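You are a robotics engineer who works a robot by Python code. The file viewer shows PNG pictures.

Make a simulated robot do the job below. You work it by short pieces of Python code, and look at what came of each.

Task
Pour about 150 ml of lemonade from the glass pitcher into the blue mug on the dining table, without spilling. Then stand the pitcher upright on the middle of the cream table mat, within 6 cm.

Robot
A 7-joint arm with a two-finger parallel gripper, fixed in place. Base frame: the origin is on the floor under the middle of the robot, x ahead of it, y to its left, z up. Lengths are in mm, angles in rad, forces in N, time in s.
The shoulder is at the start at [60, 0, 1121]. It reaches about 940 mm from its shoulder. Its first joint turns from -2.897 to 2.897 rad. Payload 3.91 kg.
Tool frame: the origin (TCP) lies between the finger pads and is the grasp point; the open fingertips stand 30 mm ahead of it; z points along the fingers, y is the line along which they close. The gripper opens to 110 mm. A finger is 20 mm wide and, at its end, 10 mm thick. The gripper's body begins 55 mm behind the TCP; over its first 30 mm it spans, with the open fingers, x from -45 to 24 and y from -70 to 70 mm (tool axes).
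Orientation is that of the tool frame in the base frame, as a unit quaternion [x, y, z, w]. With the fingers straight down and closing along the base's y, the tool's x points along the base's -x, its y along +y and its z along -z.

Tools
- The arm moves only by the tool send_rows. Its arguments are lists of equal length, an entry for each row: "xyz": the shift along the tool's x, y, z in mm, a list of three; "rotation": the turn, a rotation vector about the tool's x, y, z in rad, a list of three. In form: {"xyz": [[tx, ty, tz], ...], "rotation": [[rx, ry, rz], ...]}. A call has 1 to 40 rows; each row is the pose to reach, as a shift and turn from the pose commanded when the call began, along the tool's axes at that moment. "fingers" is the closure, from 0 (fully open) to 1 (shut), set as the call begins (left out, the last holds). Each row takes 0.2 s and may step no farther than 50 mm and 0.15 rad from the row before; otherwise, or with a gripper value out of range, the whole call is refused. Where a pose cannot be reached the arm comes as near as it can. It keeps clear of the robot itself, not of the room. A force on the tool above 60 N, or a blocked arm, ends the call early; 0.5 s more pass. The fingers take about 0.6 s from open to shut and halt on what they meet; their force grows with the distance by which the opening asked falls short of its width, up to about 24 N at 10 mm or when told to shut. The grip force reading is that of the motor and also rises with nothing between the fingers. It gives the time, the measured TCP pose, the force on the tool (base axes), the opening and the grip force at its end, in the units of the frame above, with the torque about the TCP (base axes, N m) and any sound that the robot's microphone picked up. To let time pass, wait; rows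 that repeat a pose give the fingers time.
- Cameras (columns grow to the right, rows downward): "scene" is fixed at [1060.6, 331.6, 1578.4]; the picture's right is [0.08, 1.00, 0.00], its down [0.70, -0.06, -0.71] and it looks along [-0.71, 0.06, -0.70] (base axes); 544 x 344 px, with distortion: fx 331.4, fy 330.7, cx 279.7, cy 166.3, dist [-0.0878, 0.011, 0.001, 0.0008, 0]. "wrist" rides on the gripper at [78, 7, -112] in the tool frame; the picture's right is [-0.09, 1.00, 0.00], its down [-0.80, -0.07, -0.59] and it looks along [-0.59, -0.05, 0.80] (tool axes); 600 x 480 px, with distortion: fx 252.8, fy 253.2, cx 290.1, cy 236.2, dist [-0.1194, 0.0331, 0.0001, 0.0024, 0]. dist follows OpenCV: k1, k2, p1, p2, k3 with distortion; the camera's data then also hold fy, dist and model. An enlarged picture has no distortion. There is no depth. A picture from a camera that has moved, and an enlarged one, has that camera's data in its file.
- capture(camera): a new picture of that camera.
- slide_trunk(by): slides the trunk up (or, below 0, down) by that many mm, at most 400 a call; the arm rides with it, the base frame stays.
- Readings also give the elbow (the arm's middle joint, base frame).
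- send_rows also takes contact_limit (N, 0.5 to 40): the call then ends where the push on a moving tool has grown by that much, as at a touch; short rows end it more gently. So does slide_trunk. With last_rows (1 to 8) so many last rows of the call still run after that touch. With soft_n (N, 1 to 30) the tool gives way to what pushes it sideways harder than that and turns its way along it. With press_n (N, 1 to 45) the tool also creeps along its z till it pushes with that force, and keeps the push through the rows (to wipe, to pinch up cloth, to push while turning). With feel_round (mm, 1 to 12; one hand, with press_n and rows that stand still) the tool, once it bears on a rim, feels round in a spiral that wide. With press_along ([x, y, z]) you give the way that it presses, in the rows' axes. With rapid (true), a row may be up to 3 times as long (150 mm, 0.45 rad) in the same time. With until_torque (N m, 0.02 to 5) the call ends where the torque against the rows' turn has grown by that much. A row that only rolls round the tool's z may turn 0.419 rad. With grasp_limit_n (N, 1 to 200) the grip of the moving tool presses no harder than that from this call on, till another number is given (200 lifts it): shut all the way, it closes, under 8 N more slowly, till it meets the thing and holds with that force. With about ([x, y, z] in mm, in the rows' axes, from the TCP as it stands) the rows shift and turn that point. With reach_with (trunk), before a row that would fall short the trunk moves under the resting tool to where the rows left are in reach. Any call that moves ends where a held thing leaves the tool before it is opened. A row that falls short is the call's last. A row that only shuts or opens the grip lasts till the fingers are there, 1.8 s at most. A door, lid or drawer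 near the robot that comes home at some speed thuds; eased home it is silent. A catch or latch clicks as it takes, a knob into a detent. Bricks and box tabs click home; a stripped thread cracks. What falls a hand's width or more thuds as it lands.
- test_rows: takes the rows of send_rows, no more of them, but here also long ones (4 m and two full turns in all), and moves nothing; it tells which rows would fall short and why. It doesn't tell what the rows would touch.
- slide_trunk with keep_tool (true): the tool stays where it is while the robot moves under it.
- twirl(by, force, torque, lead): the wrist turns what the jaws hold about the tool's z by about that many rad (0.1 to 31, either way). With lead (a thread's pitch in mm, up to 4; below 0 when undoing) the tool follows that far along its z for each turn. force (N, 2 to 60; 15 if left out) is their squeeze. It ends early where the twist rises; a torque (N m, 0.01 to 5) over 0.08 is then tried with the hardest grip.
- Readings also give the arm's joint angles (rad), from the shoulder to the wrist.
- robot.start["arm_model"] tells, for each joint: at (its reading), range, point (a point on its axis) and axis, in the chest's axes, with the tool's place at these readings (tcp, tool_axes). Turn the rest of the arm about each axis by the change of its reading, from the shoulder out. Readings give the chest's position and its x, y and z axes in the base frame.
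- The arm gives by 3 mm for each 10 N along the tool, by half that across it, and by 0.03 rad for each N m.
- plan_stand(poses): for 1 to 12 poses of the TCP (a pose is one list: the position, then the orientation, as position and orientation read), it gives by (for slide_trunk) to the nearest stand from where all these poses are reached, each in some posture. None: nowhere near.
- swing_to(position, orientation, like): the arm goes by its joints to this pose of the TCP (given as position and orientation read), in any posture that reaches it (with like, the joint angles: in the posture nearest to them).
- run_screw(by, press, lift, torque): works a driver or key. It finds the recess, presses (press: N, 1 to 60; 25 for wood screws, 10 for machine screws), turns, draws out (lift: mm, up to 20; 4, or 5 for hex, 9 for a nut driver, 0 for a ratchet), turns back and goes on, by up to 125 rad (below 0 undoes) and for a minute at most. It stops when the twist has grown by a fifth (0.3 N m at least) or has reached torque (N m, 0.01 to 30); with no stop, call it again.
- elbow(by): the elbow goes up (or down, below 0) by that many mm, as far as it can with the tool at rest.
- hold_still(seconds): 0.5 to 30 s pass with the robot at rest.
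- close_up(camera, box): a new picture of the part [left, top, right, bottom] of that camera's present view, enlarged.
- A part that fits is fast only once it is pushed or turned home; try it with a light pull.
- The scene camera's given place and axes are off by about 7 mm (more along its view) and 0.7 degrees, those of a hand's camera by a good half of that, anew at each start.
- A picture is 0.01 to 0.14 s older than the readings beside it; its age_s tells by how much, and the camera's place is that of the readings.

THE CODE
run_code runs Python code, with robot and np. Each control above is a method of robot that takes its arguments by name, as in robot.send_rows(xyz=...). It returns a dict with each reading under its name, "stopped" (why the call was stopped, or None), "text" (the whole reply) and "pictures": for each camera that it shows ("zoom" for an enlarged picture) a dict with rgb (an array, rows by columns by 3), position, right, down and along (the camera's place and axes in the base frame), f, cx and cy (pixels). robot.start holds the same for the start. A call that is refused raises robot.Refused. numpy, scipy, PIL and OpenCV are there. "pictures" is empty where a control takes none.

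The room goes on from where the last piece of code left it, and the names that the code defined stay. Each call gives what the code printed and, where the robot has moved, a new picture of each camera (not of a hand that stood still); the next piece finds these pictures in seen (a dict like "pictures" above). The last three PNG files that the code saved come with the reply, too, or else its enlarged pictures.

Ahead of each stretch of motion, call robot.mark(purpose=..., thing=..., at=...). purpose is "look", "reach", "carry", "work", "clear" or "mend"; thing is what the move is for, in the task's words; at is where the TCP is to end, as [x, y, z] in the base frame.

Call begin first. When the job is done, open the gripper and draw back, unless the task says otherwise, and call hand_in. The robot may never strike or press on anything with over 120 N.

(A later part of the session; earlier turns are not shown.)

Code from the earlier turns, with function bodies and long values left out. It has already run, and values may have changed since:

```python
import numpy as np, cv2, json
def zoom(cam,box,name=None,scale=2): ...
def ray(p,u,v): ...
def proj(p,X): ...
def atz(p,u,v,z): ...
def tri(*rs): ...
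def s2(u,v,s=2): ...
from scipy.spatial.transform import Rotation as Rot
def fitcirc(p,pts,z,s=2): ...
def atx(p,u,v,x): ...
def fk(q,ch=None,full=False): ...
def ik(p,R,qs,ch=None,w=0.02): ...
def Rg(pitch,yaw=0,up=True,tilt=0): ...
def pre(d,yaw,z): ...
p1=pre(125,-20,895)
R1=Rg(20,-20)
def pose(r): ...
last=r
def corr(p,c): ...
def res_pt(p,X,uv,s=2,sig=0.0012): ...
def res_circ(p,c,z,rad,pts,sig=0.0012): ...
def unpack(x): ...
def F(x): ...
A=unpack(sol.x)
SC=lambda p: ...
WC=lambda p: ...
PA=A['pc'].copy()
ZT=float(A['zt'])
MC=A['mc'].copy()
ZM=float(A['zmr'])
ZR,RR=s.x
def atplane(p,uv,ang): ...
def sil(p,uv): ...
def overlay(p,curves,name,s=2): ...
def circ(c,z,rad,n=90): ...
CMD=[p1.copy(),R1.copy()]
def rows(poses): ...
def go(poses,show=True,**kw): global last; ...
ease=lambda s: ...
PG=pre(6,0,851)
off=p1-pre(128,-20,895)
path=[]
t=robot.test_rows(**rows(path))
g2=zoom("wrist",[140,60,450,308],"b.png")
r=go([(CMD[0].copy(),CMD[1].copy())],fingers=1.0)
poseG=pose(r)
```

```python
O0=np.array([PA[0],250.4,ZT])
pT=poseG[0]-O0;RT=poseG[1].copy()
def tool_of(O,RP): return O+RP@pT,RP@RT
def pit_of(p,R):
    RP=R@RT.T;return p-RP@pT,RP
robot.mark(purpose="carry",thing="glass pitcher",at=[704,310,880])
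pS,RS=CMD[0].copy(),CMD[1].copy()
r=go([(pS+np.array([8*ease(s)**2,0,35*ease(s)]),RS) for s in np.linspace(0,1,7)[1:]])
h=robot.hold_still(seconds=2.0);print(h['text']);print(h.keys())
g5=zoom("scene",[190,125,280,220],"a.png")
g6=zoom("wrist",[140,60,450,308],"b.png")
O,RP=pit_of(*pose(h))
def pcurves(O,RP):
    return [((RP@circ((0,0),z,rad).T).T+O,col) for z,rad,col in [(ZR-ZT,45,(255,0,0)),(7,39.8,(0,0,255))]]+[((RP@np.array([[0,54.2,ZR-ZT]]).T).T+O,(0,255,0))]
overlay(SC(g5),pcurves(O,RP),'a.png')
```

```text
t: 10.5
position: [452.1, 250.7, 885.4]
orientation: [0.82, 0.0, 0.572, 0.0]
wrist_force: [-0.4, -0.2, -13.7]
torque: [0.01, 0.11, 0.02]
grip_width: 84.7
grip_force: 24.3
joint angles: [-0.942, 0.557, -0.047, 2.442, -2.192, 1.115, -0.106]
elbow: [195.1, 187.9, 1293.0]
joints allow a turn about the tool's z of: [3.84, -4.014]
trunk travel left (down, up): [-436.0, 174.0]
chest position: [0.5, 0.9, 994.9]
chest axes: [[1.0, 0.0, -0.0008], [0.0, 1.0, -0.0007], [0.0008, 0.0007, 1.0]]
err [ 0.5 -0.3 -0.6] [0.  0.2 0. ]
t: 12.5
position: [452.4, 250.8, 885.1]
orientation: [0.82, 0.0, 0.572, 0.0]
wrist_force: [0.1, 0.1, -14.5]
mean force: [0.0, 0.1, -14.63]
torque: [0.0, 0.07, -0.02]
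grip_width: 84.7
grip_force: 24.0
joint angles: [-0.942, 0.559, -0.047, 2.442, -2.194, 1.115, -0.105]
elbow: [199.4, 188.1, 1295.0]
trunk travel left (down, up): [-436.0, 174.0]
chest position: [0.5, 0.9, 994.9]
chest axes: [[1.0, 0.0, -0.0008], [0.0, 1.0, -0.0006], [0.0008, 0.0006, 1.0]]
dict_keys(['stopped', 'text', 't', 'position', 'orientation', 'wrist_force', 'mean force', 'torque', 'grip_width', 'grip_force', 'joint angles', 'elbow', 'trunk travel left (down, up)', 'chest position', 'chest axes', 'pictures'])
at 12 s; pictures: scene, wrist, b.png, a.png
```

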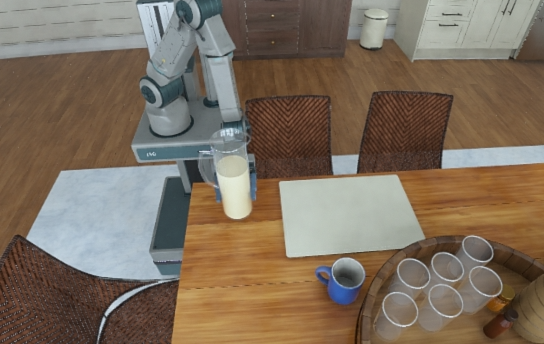

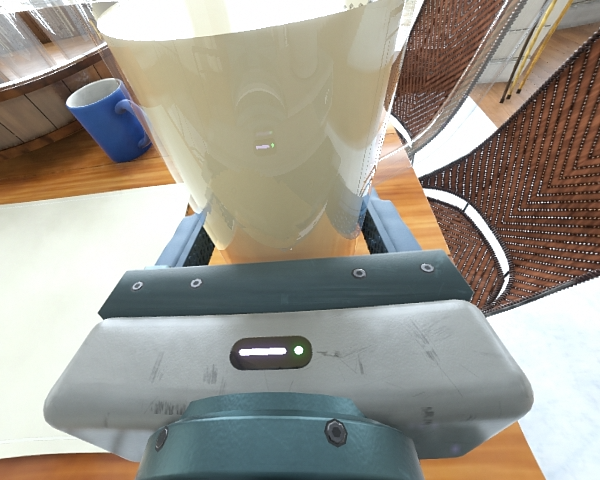

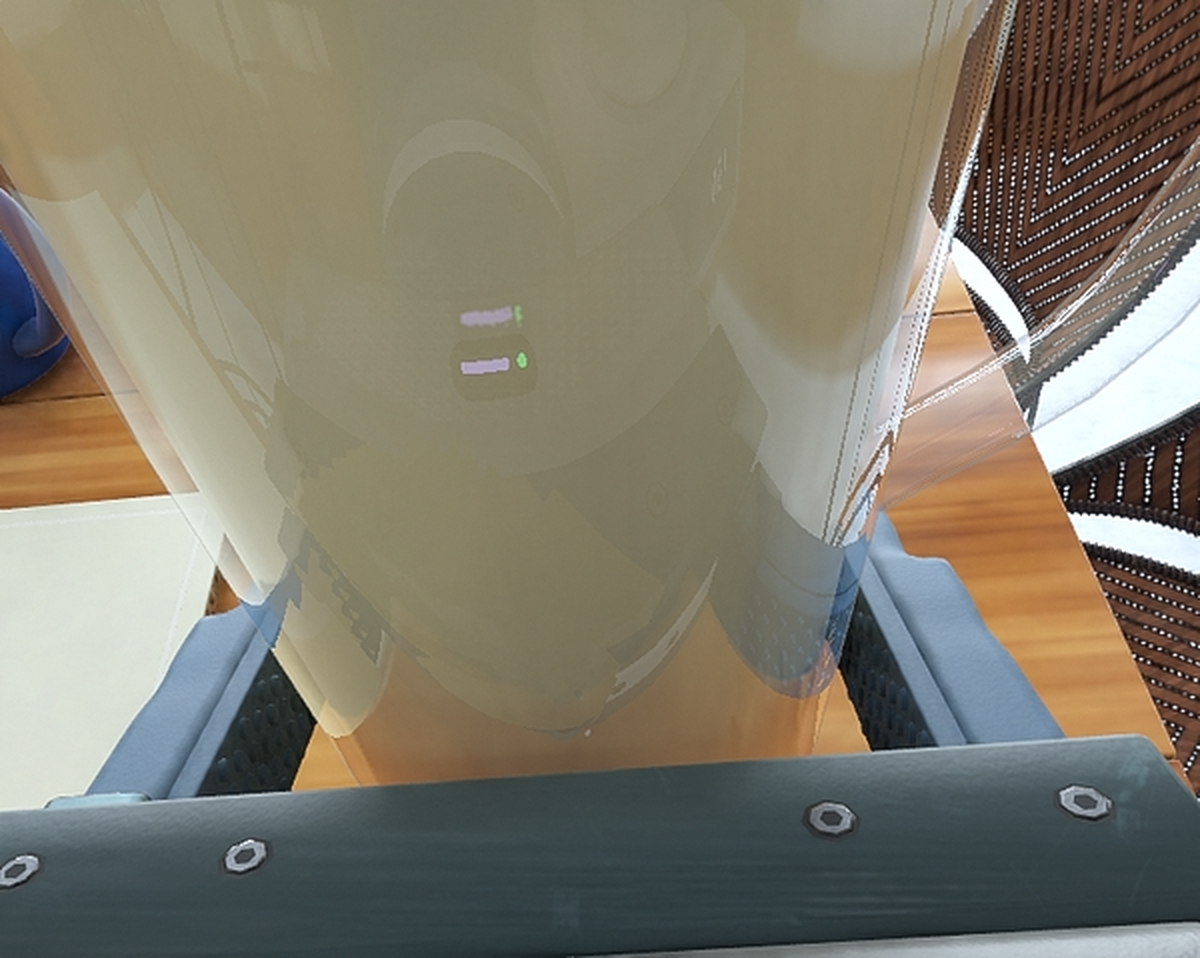

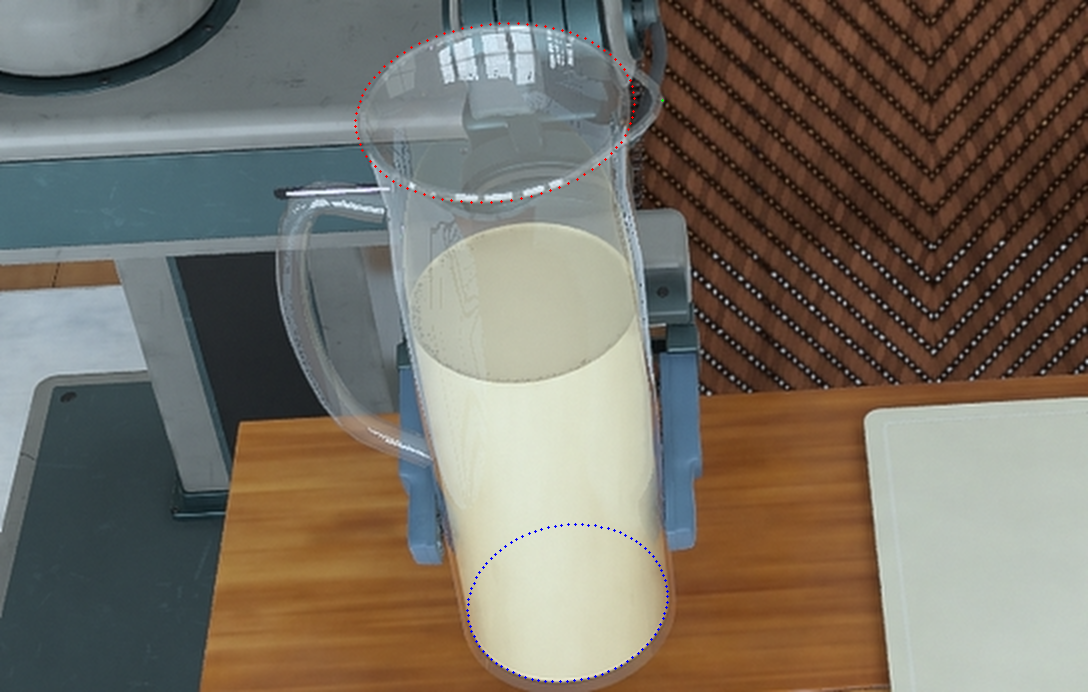

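```python
F0=h['mean force'][2]
LIP=np.array([0,53,ZR-ZT])
def RPt(t,yaw=0): return Rot.from_euler('z',yaw,degrees=True).as_matrix()@Rot.from_euler('x',-t,degrees=True).as_matrix()
from scipy.interpolate import PchipInterpolator
lipz=PchipInterpolator([45,50,55,60,63,66,70,76],[976,956,935.5,915,904,897,894,893])
lipy=PchipInterpolator([45,50,55,60,66,76],[490,495,498,499,500,500])
DX=np.zeros(3)
def pourpose(t):
    RP=RPt(t);O=np.array([MC[0],float(lipy(t)),float(lipz(t))])+DX-RP@LIP
    return tool_of(O,RP)
mugpts=np.vstack([circ(MC,ZM,40,36),circ(MC,ZM-8,40,36),[[MC[0]+dx,y,z] for dx in(-20,-10,0) for y,z in [(462,864),(450,862),(441,852),(437,835)]]])
grip=np.array([[x,y,z] for x in(-28,28) for y in(-68,68) for z in(-55,-120)]+[[-45,y,z] for y in(-20,20) for z in(-55,-100)]+[[x,y,30] for x in(-10,10) for y in (-57,57)]+[[95,y,z] for y in (-18,32) for z in(-95,-130)])
def clear(p,R):
    O,RP=pit_of(p,R);b=(RP@circ((0,0),0,43).T).T+O
    m=(mugpts-O)@RP;d=np.hypot(np.maximum(np.hypot(m[:,0],m[:,1])-44,0),np.maximum(np.maximum(m[:,2]-264,-m[:,2]),0))
    G=(R@grip.T).T+p
    return round(b[:,2].min()-ZT,1),round(d.min(),1),round(G[:,2].min()-ZT,1),round(np.linalg.norm(G[:,None]-mugpts[None],axis=2).min())
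for t in (50,55,58,60,62,64,66,68,70,73): print(t,pourpose(t)[0].round(0),clear(*pourpose(t)))
pS=CMD[0].copy();pE,RE=pourpose(50);dR=Rot.from_matrix(CMD[1]@RT.T).as_rotvec()
path=[]
mj=lambda s:(lambda t:t**3*(10-15*t+6*t*t))(np.clip(s,0,1))
for s in np.linspace(0,1,27)[1:]:
    e=ease(s/0.85);et=ease((s-0.2)/0.8)
    p=pS+(pE-pS)*np.array([e,e,et])+[0,0,10*np.sin(np.pi*ease(s))]
    path.append((p,RPt(50*et)@Rot.from_rotvec(dR*(1-e)).as_matrix()@RT))
print(np.min([clear(*q) for q in path],0))
t=robot.test_rows(**rows(path+[pourpose(a) for a in (55,60,65,70,73)]));print(t['text'])
if 'every row' in t['text']:
    robot.mark(purpose="carry",thing="glass pitcher",at=pE.round().tolist())
    r=go(path)
    k1=zoom("scene",[220,200,390,315],"b.png")
    O,RP=pit_of(*pose(r));overlay(SC(k1),pcurves(O,RP),'a.png');print('lip',O+RP@LIP,clear(*pose(r)))
```

```text
50 [704. 315. 875.] (np.float64(17.5), np.float64(52.1), np.float64(40.6), 55)
55 [704. 311. 870.] (np.float64(15.8), np.float64(41.7), np.float64(33.0), 57)
58 [704. 309. 867.] (np.float64(15.1), np.float64(35.0), np.float64(28.8), 61)
60 [704. 307. 866.] (np.float64(15.2), np.float64(30.4), np.float64(26.4), 64)
62 [704. 306. 865.] (np.float64(15.6), np.float64(25.8), np.float64(24.5), 66)
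64 [704. 305. 866.] (np.float64(17.9), np.float64(22.4), np.float64(24.3), 65)
66 [704. 304. 868.] (np.float64(22.2), np.float64(20.6), np.float64(26.2), 64)
68 [704. 303. 873.] (np.float64(28.9), np.float64(20.5), np.float64(30.4), 64)
70 [704. 303. 879.] (np.float64(36.5), np.float64(20.7), np.float64(35.7), 65)
73 [704. 302. 889.] (np.float64(49.1), np.float64(21.8), np.float64(44.5), 67)
[17.5 52.1 40.6 55. ]
every row is in reach
t: 18.7
position: [704.5, 314.1, 874.1]
orientation: [0.742, 0.241, 0.52, 0.348]
wrist_force: [-0.5, -0.7, -14.7]
torque: [-0.34, 0.1, 0.0]
grip_width: 84.7
grip_force: 24.1
joint angles: [-0.894, 1.016, -0.318, 1.499, -1.791, 0.85, -1.454]
elbow: [283.1, 257.7, 1159.2]
joints allow a turn about the tool's z of: [5.236, -1.571]
trunk travel left (down, up): [-436.0, 174.0]
chest position: [1.5, 0.5, 996.7]
chest axes: [[1.0, 0.0, -0.0011], [0.0, 1.0, -0.0007], [0.0011, 0.0007, 1.0]]
err [ 0.5 -0.5 -0.5] [0.13 0.01 0.06]
lip [710.832 494.364 955.964] (np.float64(17.0), np.float64(52.2), np.float64(40.2), 55)
at 19 s; pictures: scene, wrist, b.png, a.png
```

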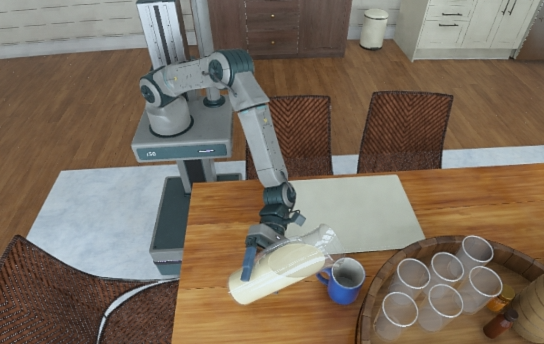

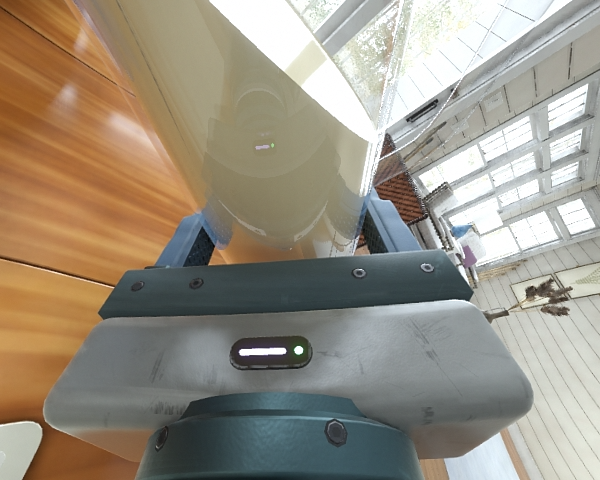

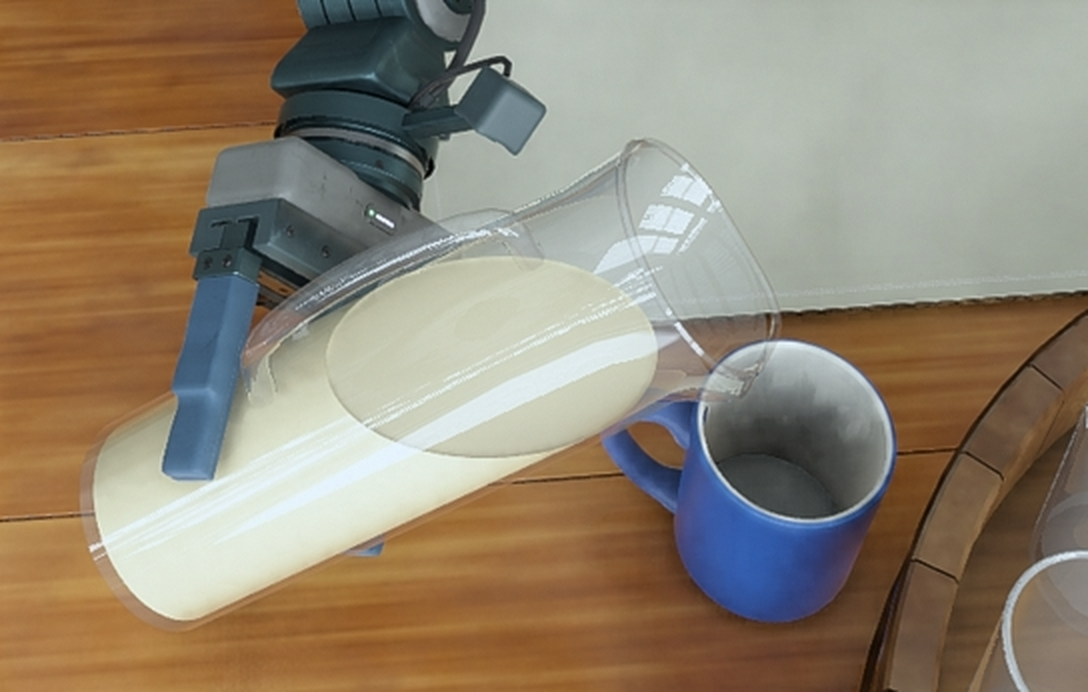

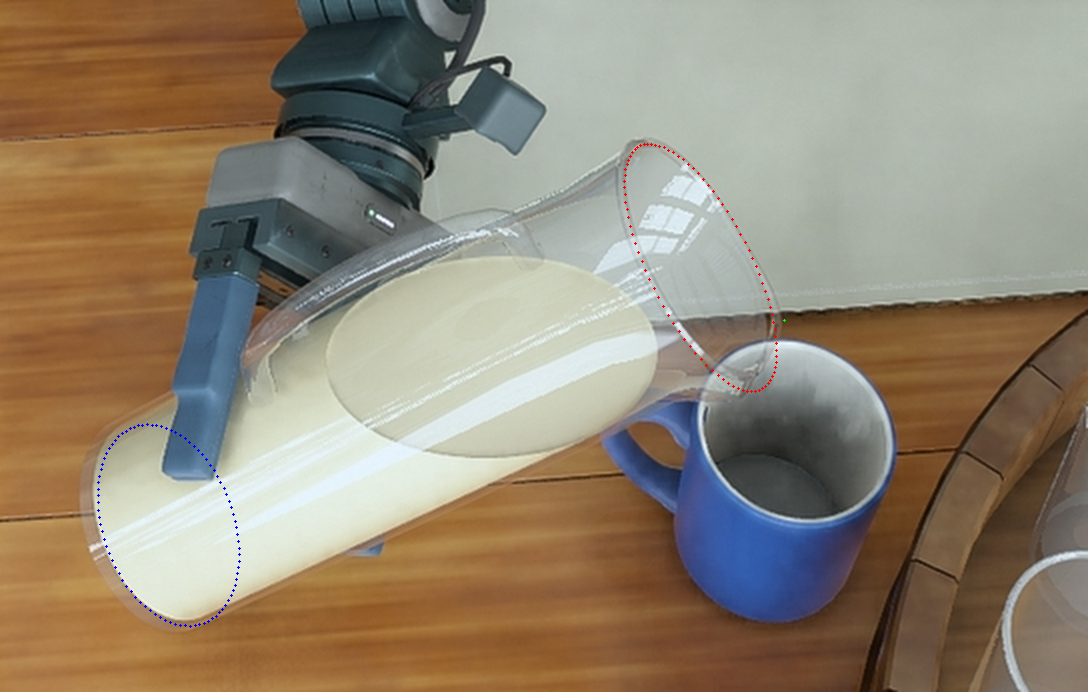

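```python
k2=zoom("scene",[295,218,385,300],"b.png")
# volume model of the pitcher
zz=np.arange(7.5,264,1.0);rr=np.interp(zz,[0,190,205,222,240,252,264],[39.9,39.9,39.5,38.9,39.2,40.3,42.5])
def vol(t,h):  # h: height of the surface over the base centre
    a=np.radians(t);y0=np.clip((zz*np.cos(a)-h)/np.sin(a)/rr,-1,1)
    return (rr**2*(np.arccos(y0)-y0*np.sqrt(1-y0**2))).sum()/1000
V0=np.pi*39.9**2*(A['zl']-ZT-7)/1000;print(V0)
for t in range(56,73): 
    a=np.radians(t);print(t,[round(V0-vol(t,z*np.cos(a)-y*np.sin(a))) for y,z in [(53,260),(52,263.5),(42.5,263.5)]])
from scipy.optimize import brentq
hh=brentq(lambda x:vol(49.9,x)-V0,50,200);a=np.radians(49.9)
ph=np.linspace(0,2*np.pi,120);E=np.stack([39.7*np.cos(ph),39.7*np.sin(ph),(hh+39.7*np.sin(ph)*np.sin(a))/np.cos(a)],1)
L=O+RP@LIP
overlay(SC(k2),pcurves(O,RP)+[((RP@E.T).T+O,(0,160,0)),(np.array([[L[0],L[1],z] for z in np.linspace(L[2],ZM,30)]),(255,0,255))],'a.png')
mr=lambda z:np.interp(z,[784.5,792,869],[32.9,34.3,35.6])
mugvol=lambda z:np.sum(np.pi*mr(np.arange(784.55,z,0.1))**2)*0.1/1000
print([(z,round(mugvol(z))) for z in range(795,872,5)])
```

```text
843.6347771890014
56 [-27, -51, -121]
57 [-12, -37, -109]
58 [4, -21, -96]
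59 [21, -4, -83]
60 [39, 13, -69]
61 [58, 32, -53]
62 [78, 52, -37]
63 [100, 73, -20]
64 [123, 95, -1]
65 [148, 120, 19]
66 [175, 146, 40]
67 [204, 175, 64]
68 [235, 205, 89]
69 [269, 239, 116]
70 [307, 276, 147]
71 [347, 316, 180]
72 [389, 359, 217]
[(795, 38), (800, 56), (805, 75), (810, 94), (815, 113), (820, 132), (825, 151), (830, 170), (835, 189), (840, 208), (845, 228), (850, 247), (855, 267), (860, 286), (865, 306), (870, 326)]
at 19 s; pictures: b.png, a.png
```

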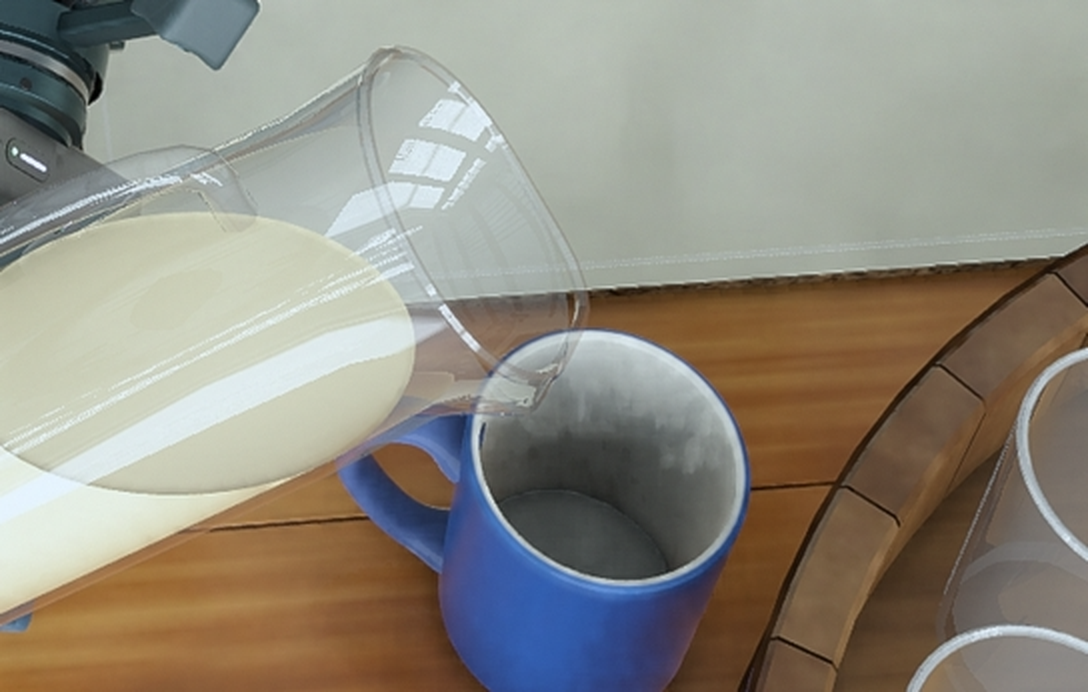

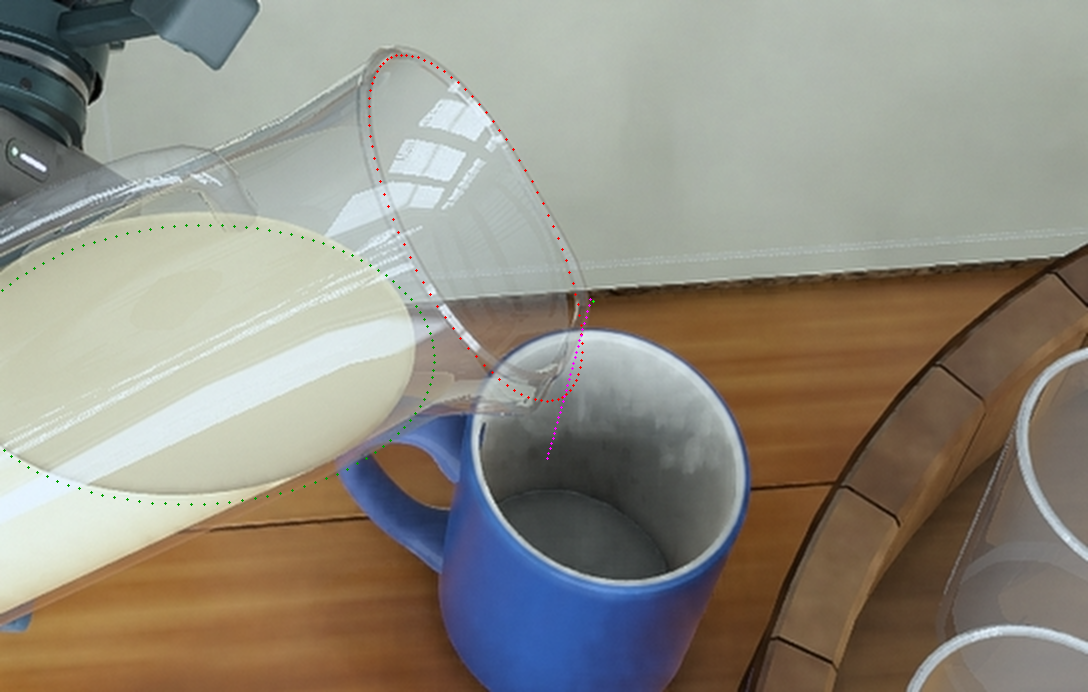

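```python
k3=zoom("scene",[300,222,350,279],"b.png")
def rimmodel(n=180):
    ph=np.linspace(-np.pi,np.pi,n);rad=45+9.2*np.clip(np.cos(ph*np.pi/2/0.65),0,1)**2*(np.abs(ph)<0.65)
    return np.stack([rad*np.sin(ph),rad*np.cos(ph),np.full(n,ZR-ZT)],1)
overlay(SC(k3),[((RP@rimmodel().T).T+O,(255,0,0)),((RP@np.array([[0,54.2,ZR-ZT],[45,0,ZR-ZT]]).T).T+O,(0,255,0)),((RP@np.array([[0,y,ZR-ZT] for y in range(0,54,2)]).T).T+O,(0,0,255))],'a.png')
print(RP,O)
p,R=pose(last)
print((proj(SC(k1),[p+R@np.array(v) for v in [(10,42.4,30),(10,52.4,30),(-10,52.4,30)]])+0.5)*2-0.5)
```

```text
[[ 1.    -0.001 -0.001]
 [ 0.001  0.645  0.765]
 [-0.    -0.765  0.645]] [711.067 258.718 826.616]
[[214.175 490.863]
 [195.    482.244]
 [157.99  482.654]]
at 19 s; pictures: b.png, a.png
```

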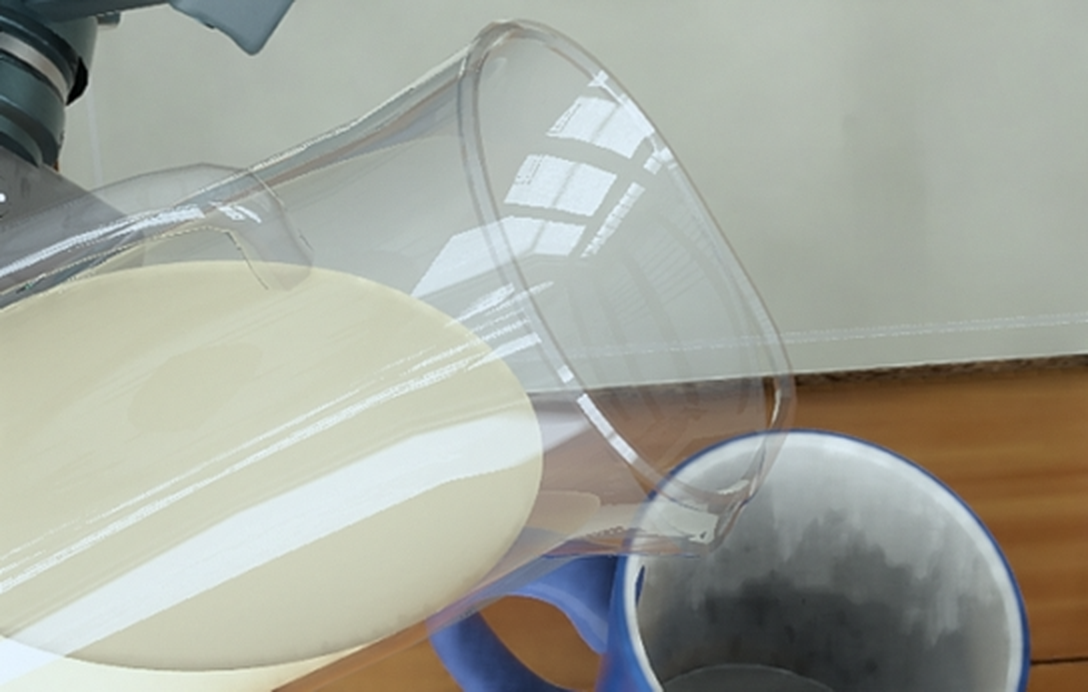

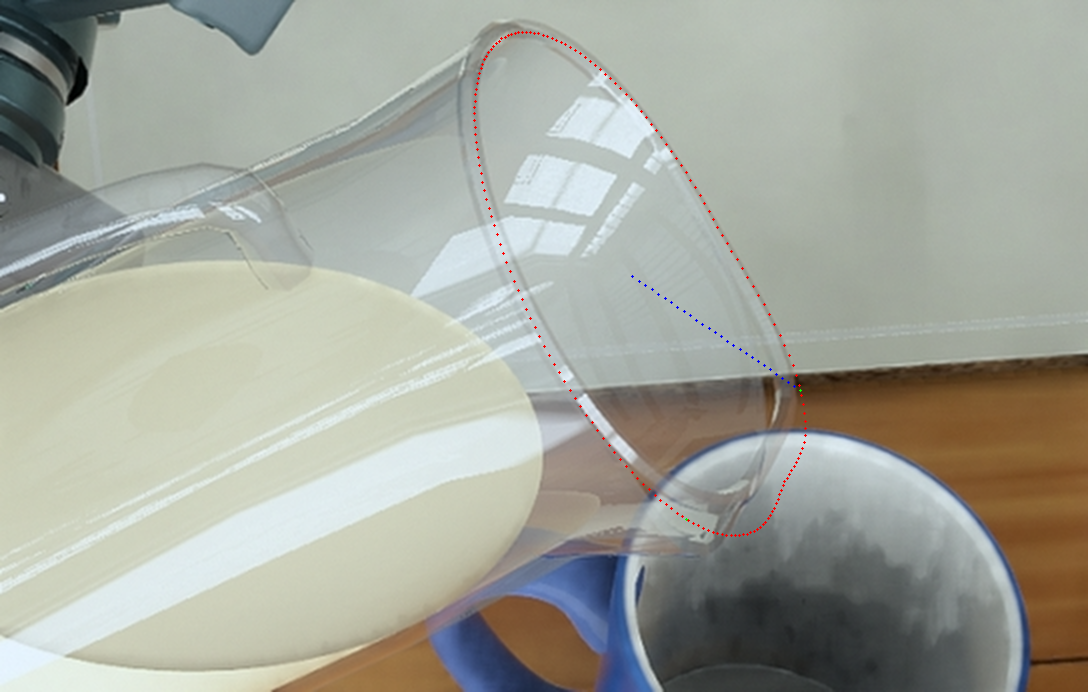

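```python
robot.mark(purpose="work",thing="pour lemonade from the glass pitcher into the blue mug",at=[706,306,868])
angs=[50.4,51.3,52.6,54,55.3,56.4,57.3,58.0,58.6,59.1,59.55,60,60.4,60.8,61.2,61.6,62,62.4,62.8,63.2,63.5]
path=[]
for t in angs:
    DX=np.array([2,2,0.])*min(1,(t-50)/6);path.append(pourpose(t))
r=go(path)
m1=zoom("scene",[300,245,380,305],"a.png")
h=robot.hold_still(seconds=1.0);print(h['mean force'],h['torque'],(h['mean force'][2]-F0)/9.81*1000)
m2=zoom("scene",[300,245,380,305],"b.png")
O,RP=pit_of(*pose(h));print('lip',O+RP@LIP,np.degrees(np.arccos(RP[2,2])),clear(*pose(h)))
```

```text
t: 23.0
position: [706.8, 307.1, 863.1]
orientation: [0.695, 0.301, 0.488, 0.434]
wrist_force: [0.2, -0.6, -15.1]
torque: [-0.39, 0.1, 0.0]
grip_width: 84.7
grip_force: 24.1
joint angles: [-0.915, 1.079, -0.358, 1.466, -1.772, 0.913, -1.646]
elbow: [285.5, 270.1, 1140.9]
joints allow a turn about the tool's z of: [5.236, -1.222]
trunk travel left (down, up): [-436.0, 174.0]
chest position: [1.8, 0.6, 996.7]
chest axes: [[1.0, 0.0, -0.0014], [0.0, 1.0, -0.0009], [0.0014, 0.0009, 1.0]]
err [ 0.8 -0.2 -2.4] [-0.04 -0.04  0.06]
[0.14, -0.22, -14.62] [-0.38, 0.09, 0.02] 1.0193679918452152
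lip [712.57  501.709 901.229] 63.542413881834015 (np.float64(16.0), np.float64(21.1), np.float64(23.0), 62)
at 24 s; pictures: scene, wrist, a.png, b.png
```

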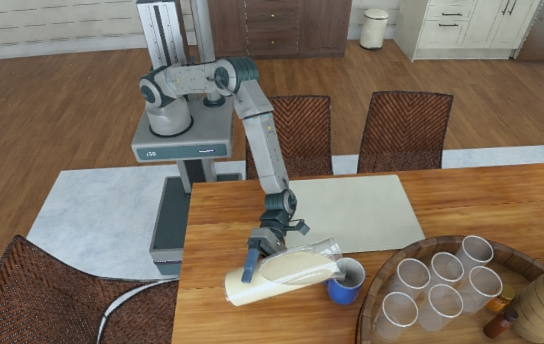

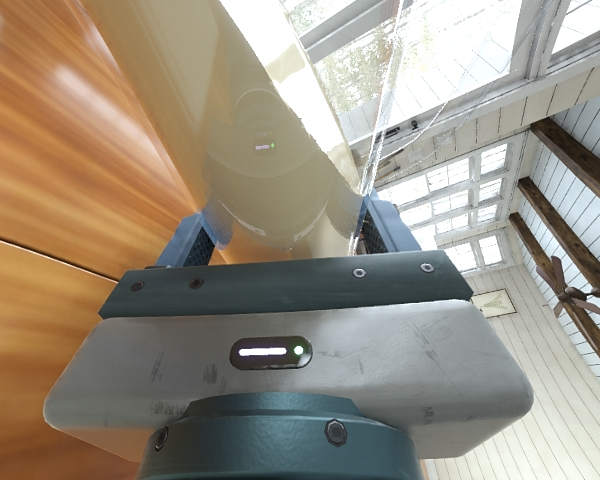

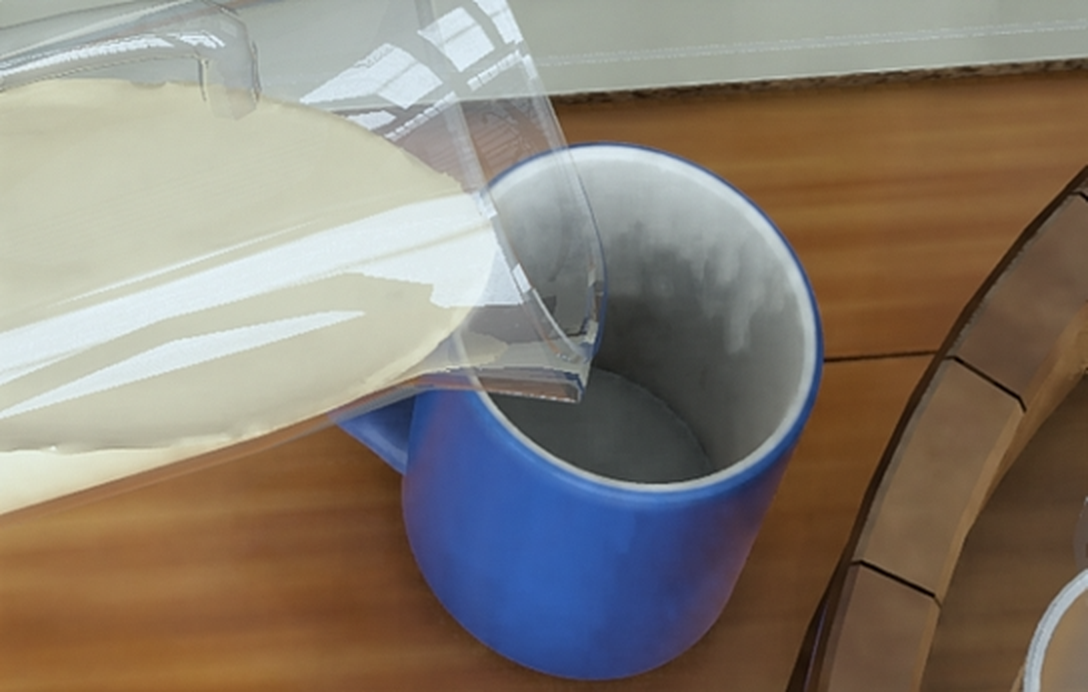

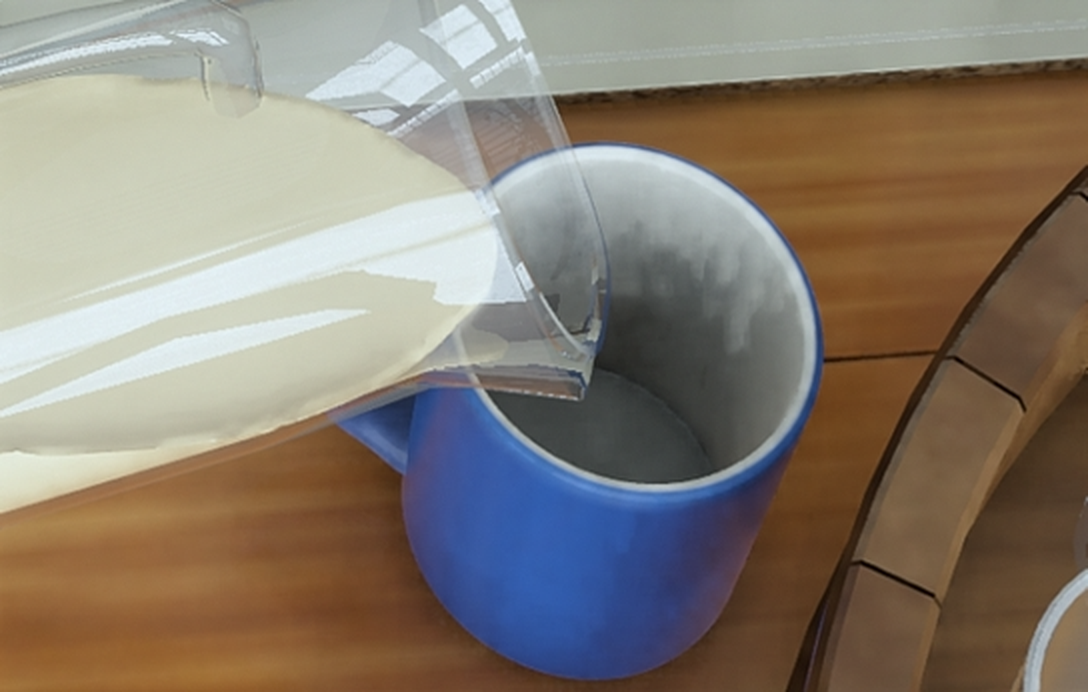

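```python
DX=np.array([1.5,1.5,0.5])
r=go([pourpose(t) for t in np.linspace(63.5,68.5,13)[1:]])
m1=zoom("scene",[300,245,380,305],"a.png")
h=robot.hold_still(seconds=1.0);print(h['mean force'],h['torque'],(h['mean force'][2]-F0)/9.81*1000)
m2=zoom("scene",[300,245,380,305],"b.png")
O,RP=pit_of(*pose(h));print('lip',O+RP@LIP,np.degrees(np.arccos(RP[2,2])),clear(*pose(h)))
```

```text
t: 27.1
position: [704.9, 302.9, 875.6]
orientation: [0.675, 0.323, 0.475, 0.463]
wrist_force: [0.3, 0.9, -14.9]
torque: [-0.41, 0.09, -0.01]
grip_width: 84.7
grip_force: 23.9
joint angles: [-0.929, 1.068, -0.377, 1.482, -1.773, 0.93, -1.717]
elbow: [279.5, 271.0, 1142.7]
joints allow a turn about the tool's z of: [4.887, -1.222]
trunk travel left (down, up): [-436.0, 174.0]
chest position: [1.6, 0.5, 996.7]
chest axes: [[1.0, 0.0, -0.0012], [0.0, 1.0, -0.0008], [0.0012, 0.0008, 1.0]]
err [-0.6 -1.6  0.4] [-0.03 -0.02  0.24]
[0.18, 0.2, -14.47] [-0.43, 0.11, 0.01] 16.309887869520914
lip [710.719 499.866 895.716] 68.43580707169556 (np.float64(31.4), np.float64(21.4), np.float64(32.3), 65)
at 29 s; pictures: scene, wrist, a.png, b.png
```

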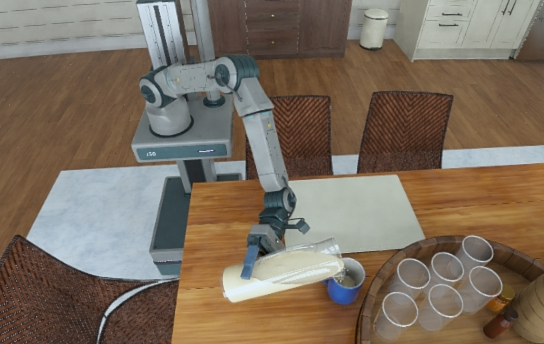

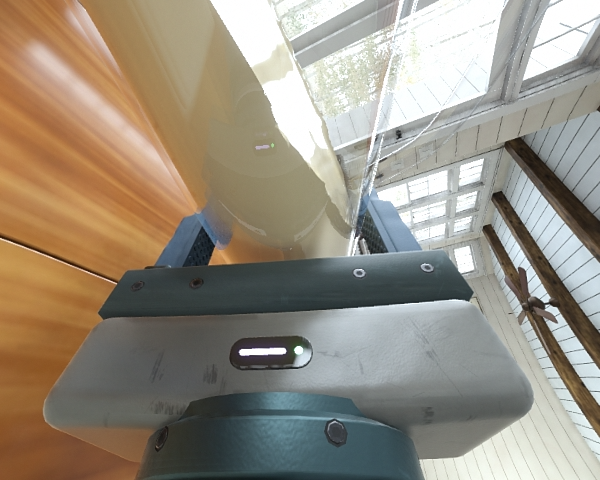

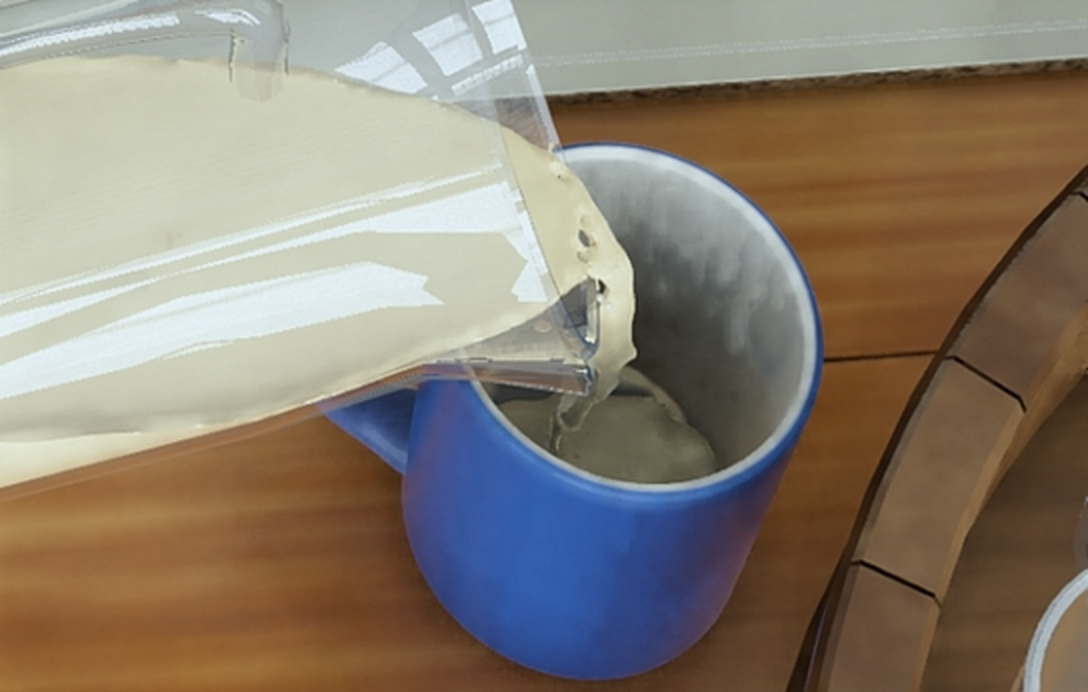

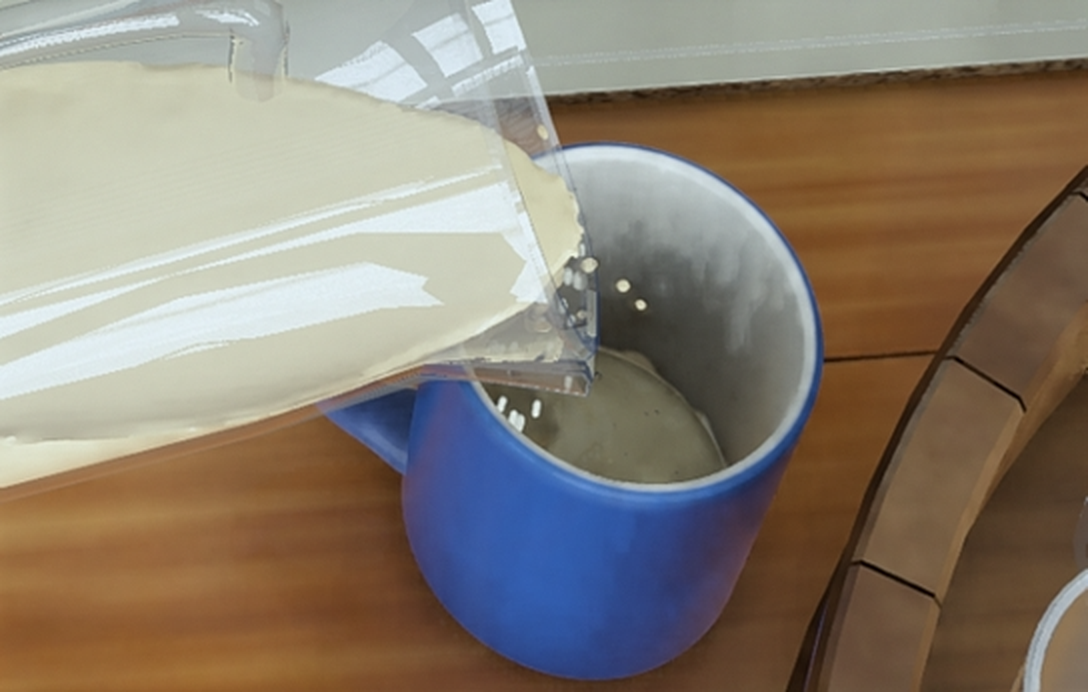

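```python
m3=zoom("scene",[300,245,380,305],"b.png")
L=O+RP@LIP
cur=[(np.array([[L[0],L[1],z] for z in np.linspace(L[2],790,30)]),(255,0,255)),((RP@rimmodel().T).T+O,(255,0,0))]
overlay(SC(m1),cur,'a.png')
overlay(SC(m3),[(circ(MC,z,mr(z)),c) for z,c in [(790,(255,0,0)),(800,(0,255,0)),(825,(0,255,255))]],'c.png')
for uv in [(502,404),(516,420),(536,408)]:
    o,d=ray(SC(m2),*s2(*uv));print([(o+d*(x-o[0])/d[0]).round() for x in (695,703,710)])
```

```text
[array([695., 497., 801.]), array([703., 493., 818.]), array([710., 490., 833.])]
[array([695., 501., 793.]), array([703., 497., 810.]), array([710., 494., 825.])]
[array([695., 505., 798.]), array([703., 501., 815.]), array([710., 497., 830.])]
at 32 s; pictures: b.png, a.png, c.png
```

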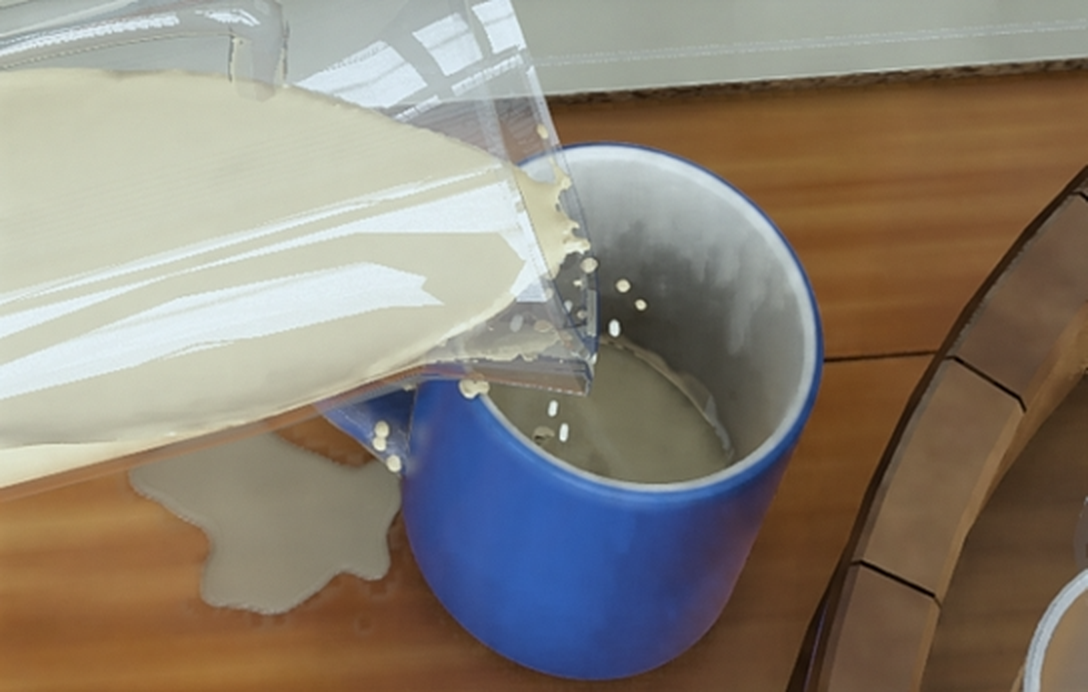

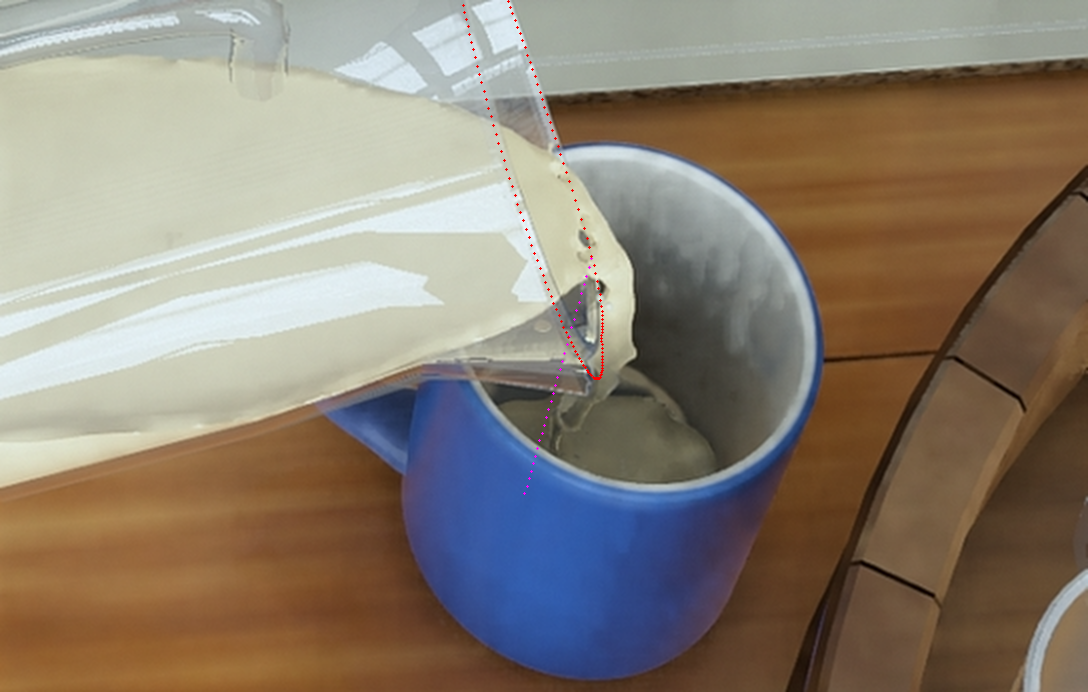

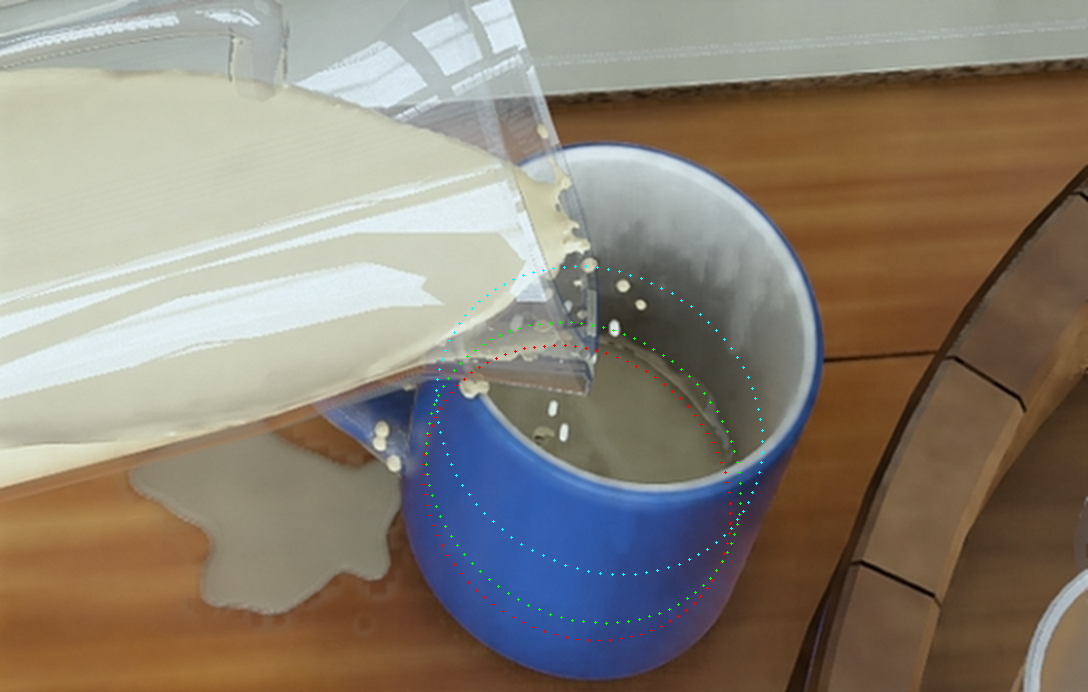

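```python
angs=[69.5,70.8,71.8,72.4,72.8,73.1,73.3,73.5,73.7,73.9,74.05,74.15,71.5,66.5,62,59,57.2,56.3,56]
dys=[4,6.5,7,7,7,7,7,7,7,7.5,8,9,11,13,15,16,17,17,17]
path=[]
for t,dy in zip(angs,dys):
    DX=np.array([1.5,dy,0.5 if t>68 else 3]);path.append(pourpose(t))
r=go(path)
n1=zoom("scene",[290,240,380,310],"a.png")
h=robot.hold_still(seconds=2.0);print(h['mean force'],h['torque'],(h['mean force'][2]-F0)/9.81*1000)
n2=zoom("scene",[300,245,380,305],"b.png")
overlay(SC(n2),[(circ(MC,z,mr(z)),c) for z,c in [(815,(255,0,0)),(825,(0,255,0)),(835,(0,255,255))]],'c.png')
O,RP=pit_of(*pose(h));print('lip',O+RP@LIP,np.degrees(np.arccos(RP[2,2])),clear(*pose(h)))
```

```text
t: 40.0
position: [703.8, 326.6, 871.0]
orientation: [0.722, 0.271, 0.505, 0.389]
wrist_force: [-0.6, 0.5, -12.4]
torque: [-0.28, 0.06, 0.0]
grip_width: 84.7
grip_force: 24.0
joint angles: [-0.916, 1.059, -0.33, 1.436, -1.733, 0.885, -1.599]
elbow: [278.2, 269.5, 1145.2]
joints allow a turn about the tool's z of: [4.712, -1.396]
trunk travel left (down, up): [-436.0, 174.0]
chest position: [1.5, 0.7, 996.7]
chest axes: [[1.0, 0.0, -0.0011], [0.0, 1.0, -0.0009], [0.0011, 0.0009, 1.0]]
err [-1.7 -0.7 -1.2] [-0.35  0.17  0.11]
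[-0.19, -0.17, -13.08] [-0.23, 0.07, -0.03] 158.00203873598375
lip [710.211 514.894 931.555] 56.478443358568306 (np.float64(17.6), np.float64(31.1), np.float64(33.2), 46)
at 42 s; pictures: scene, wrist, a.png, b.png, c.png
```

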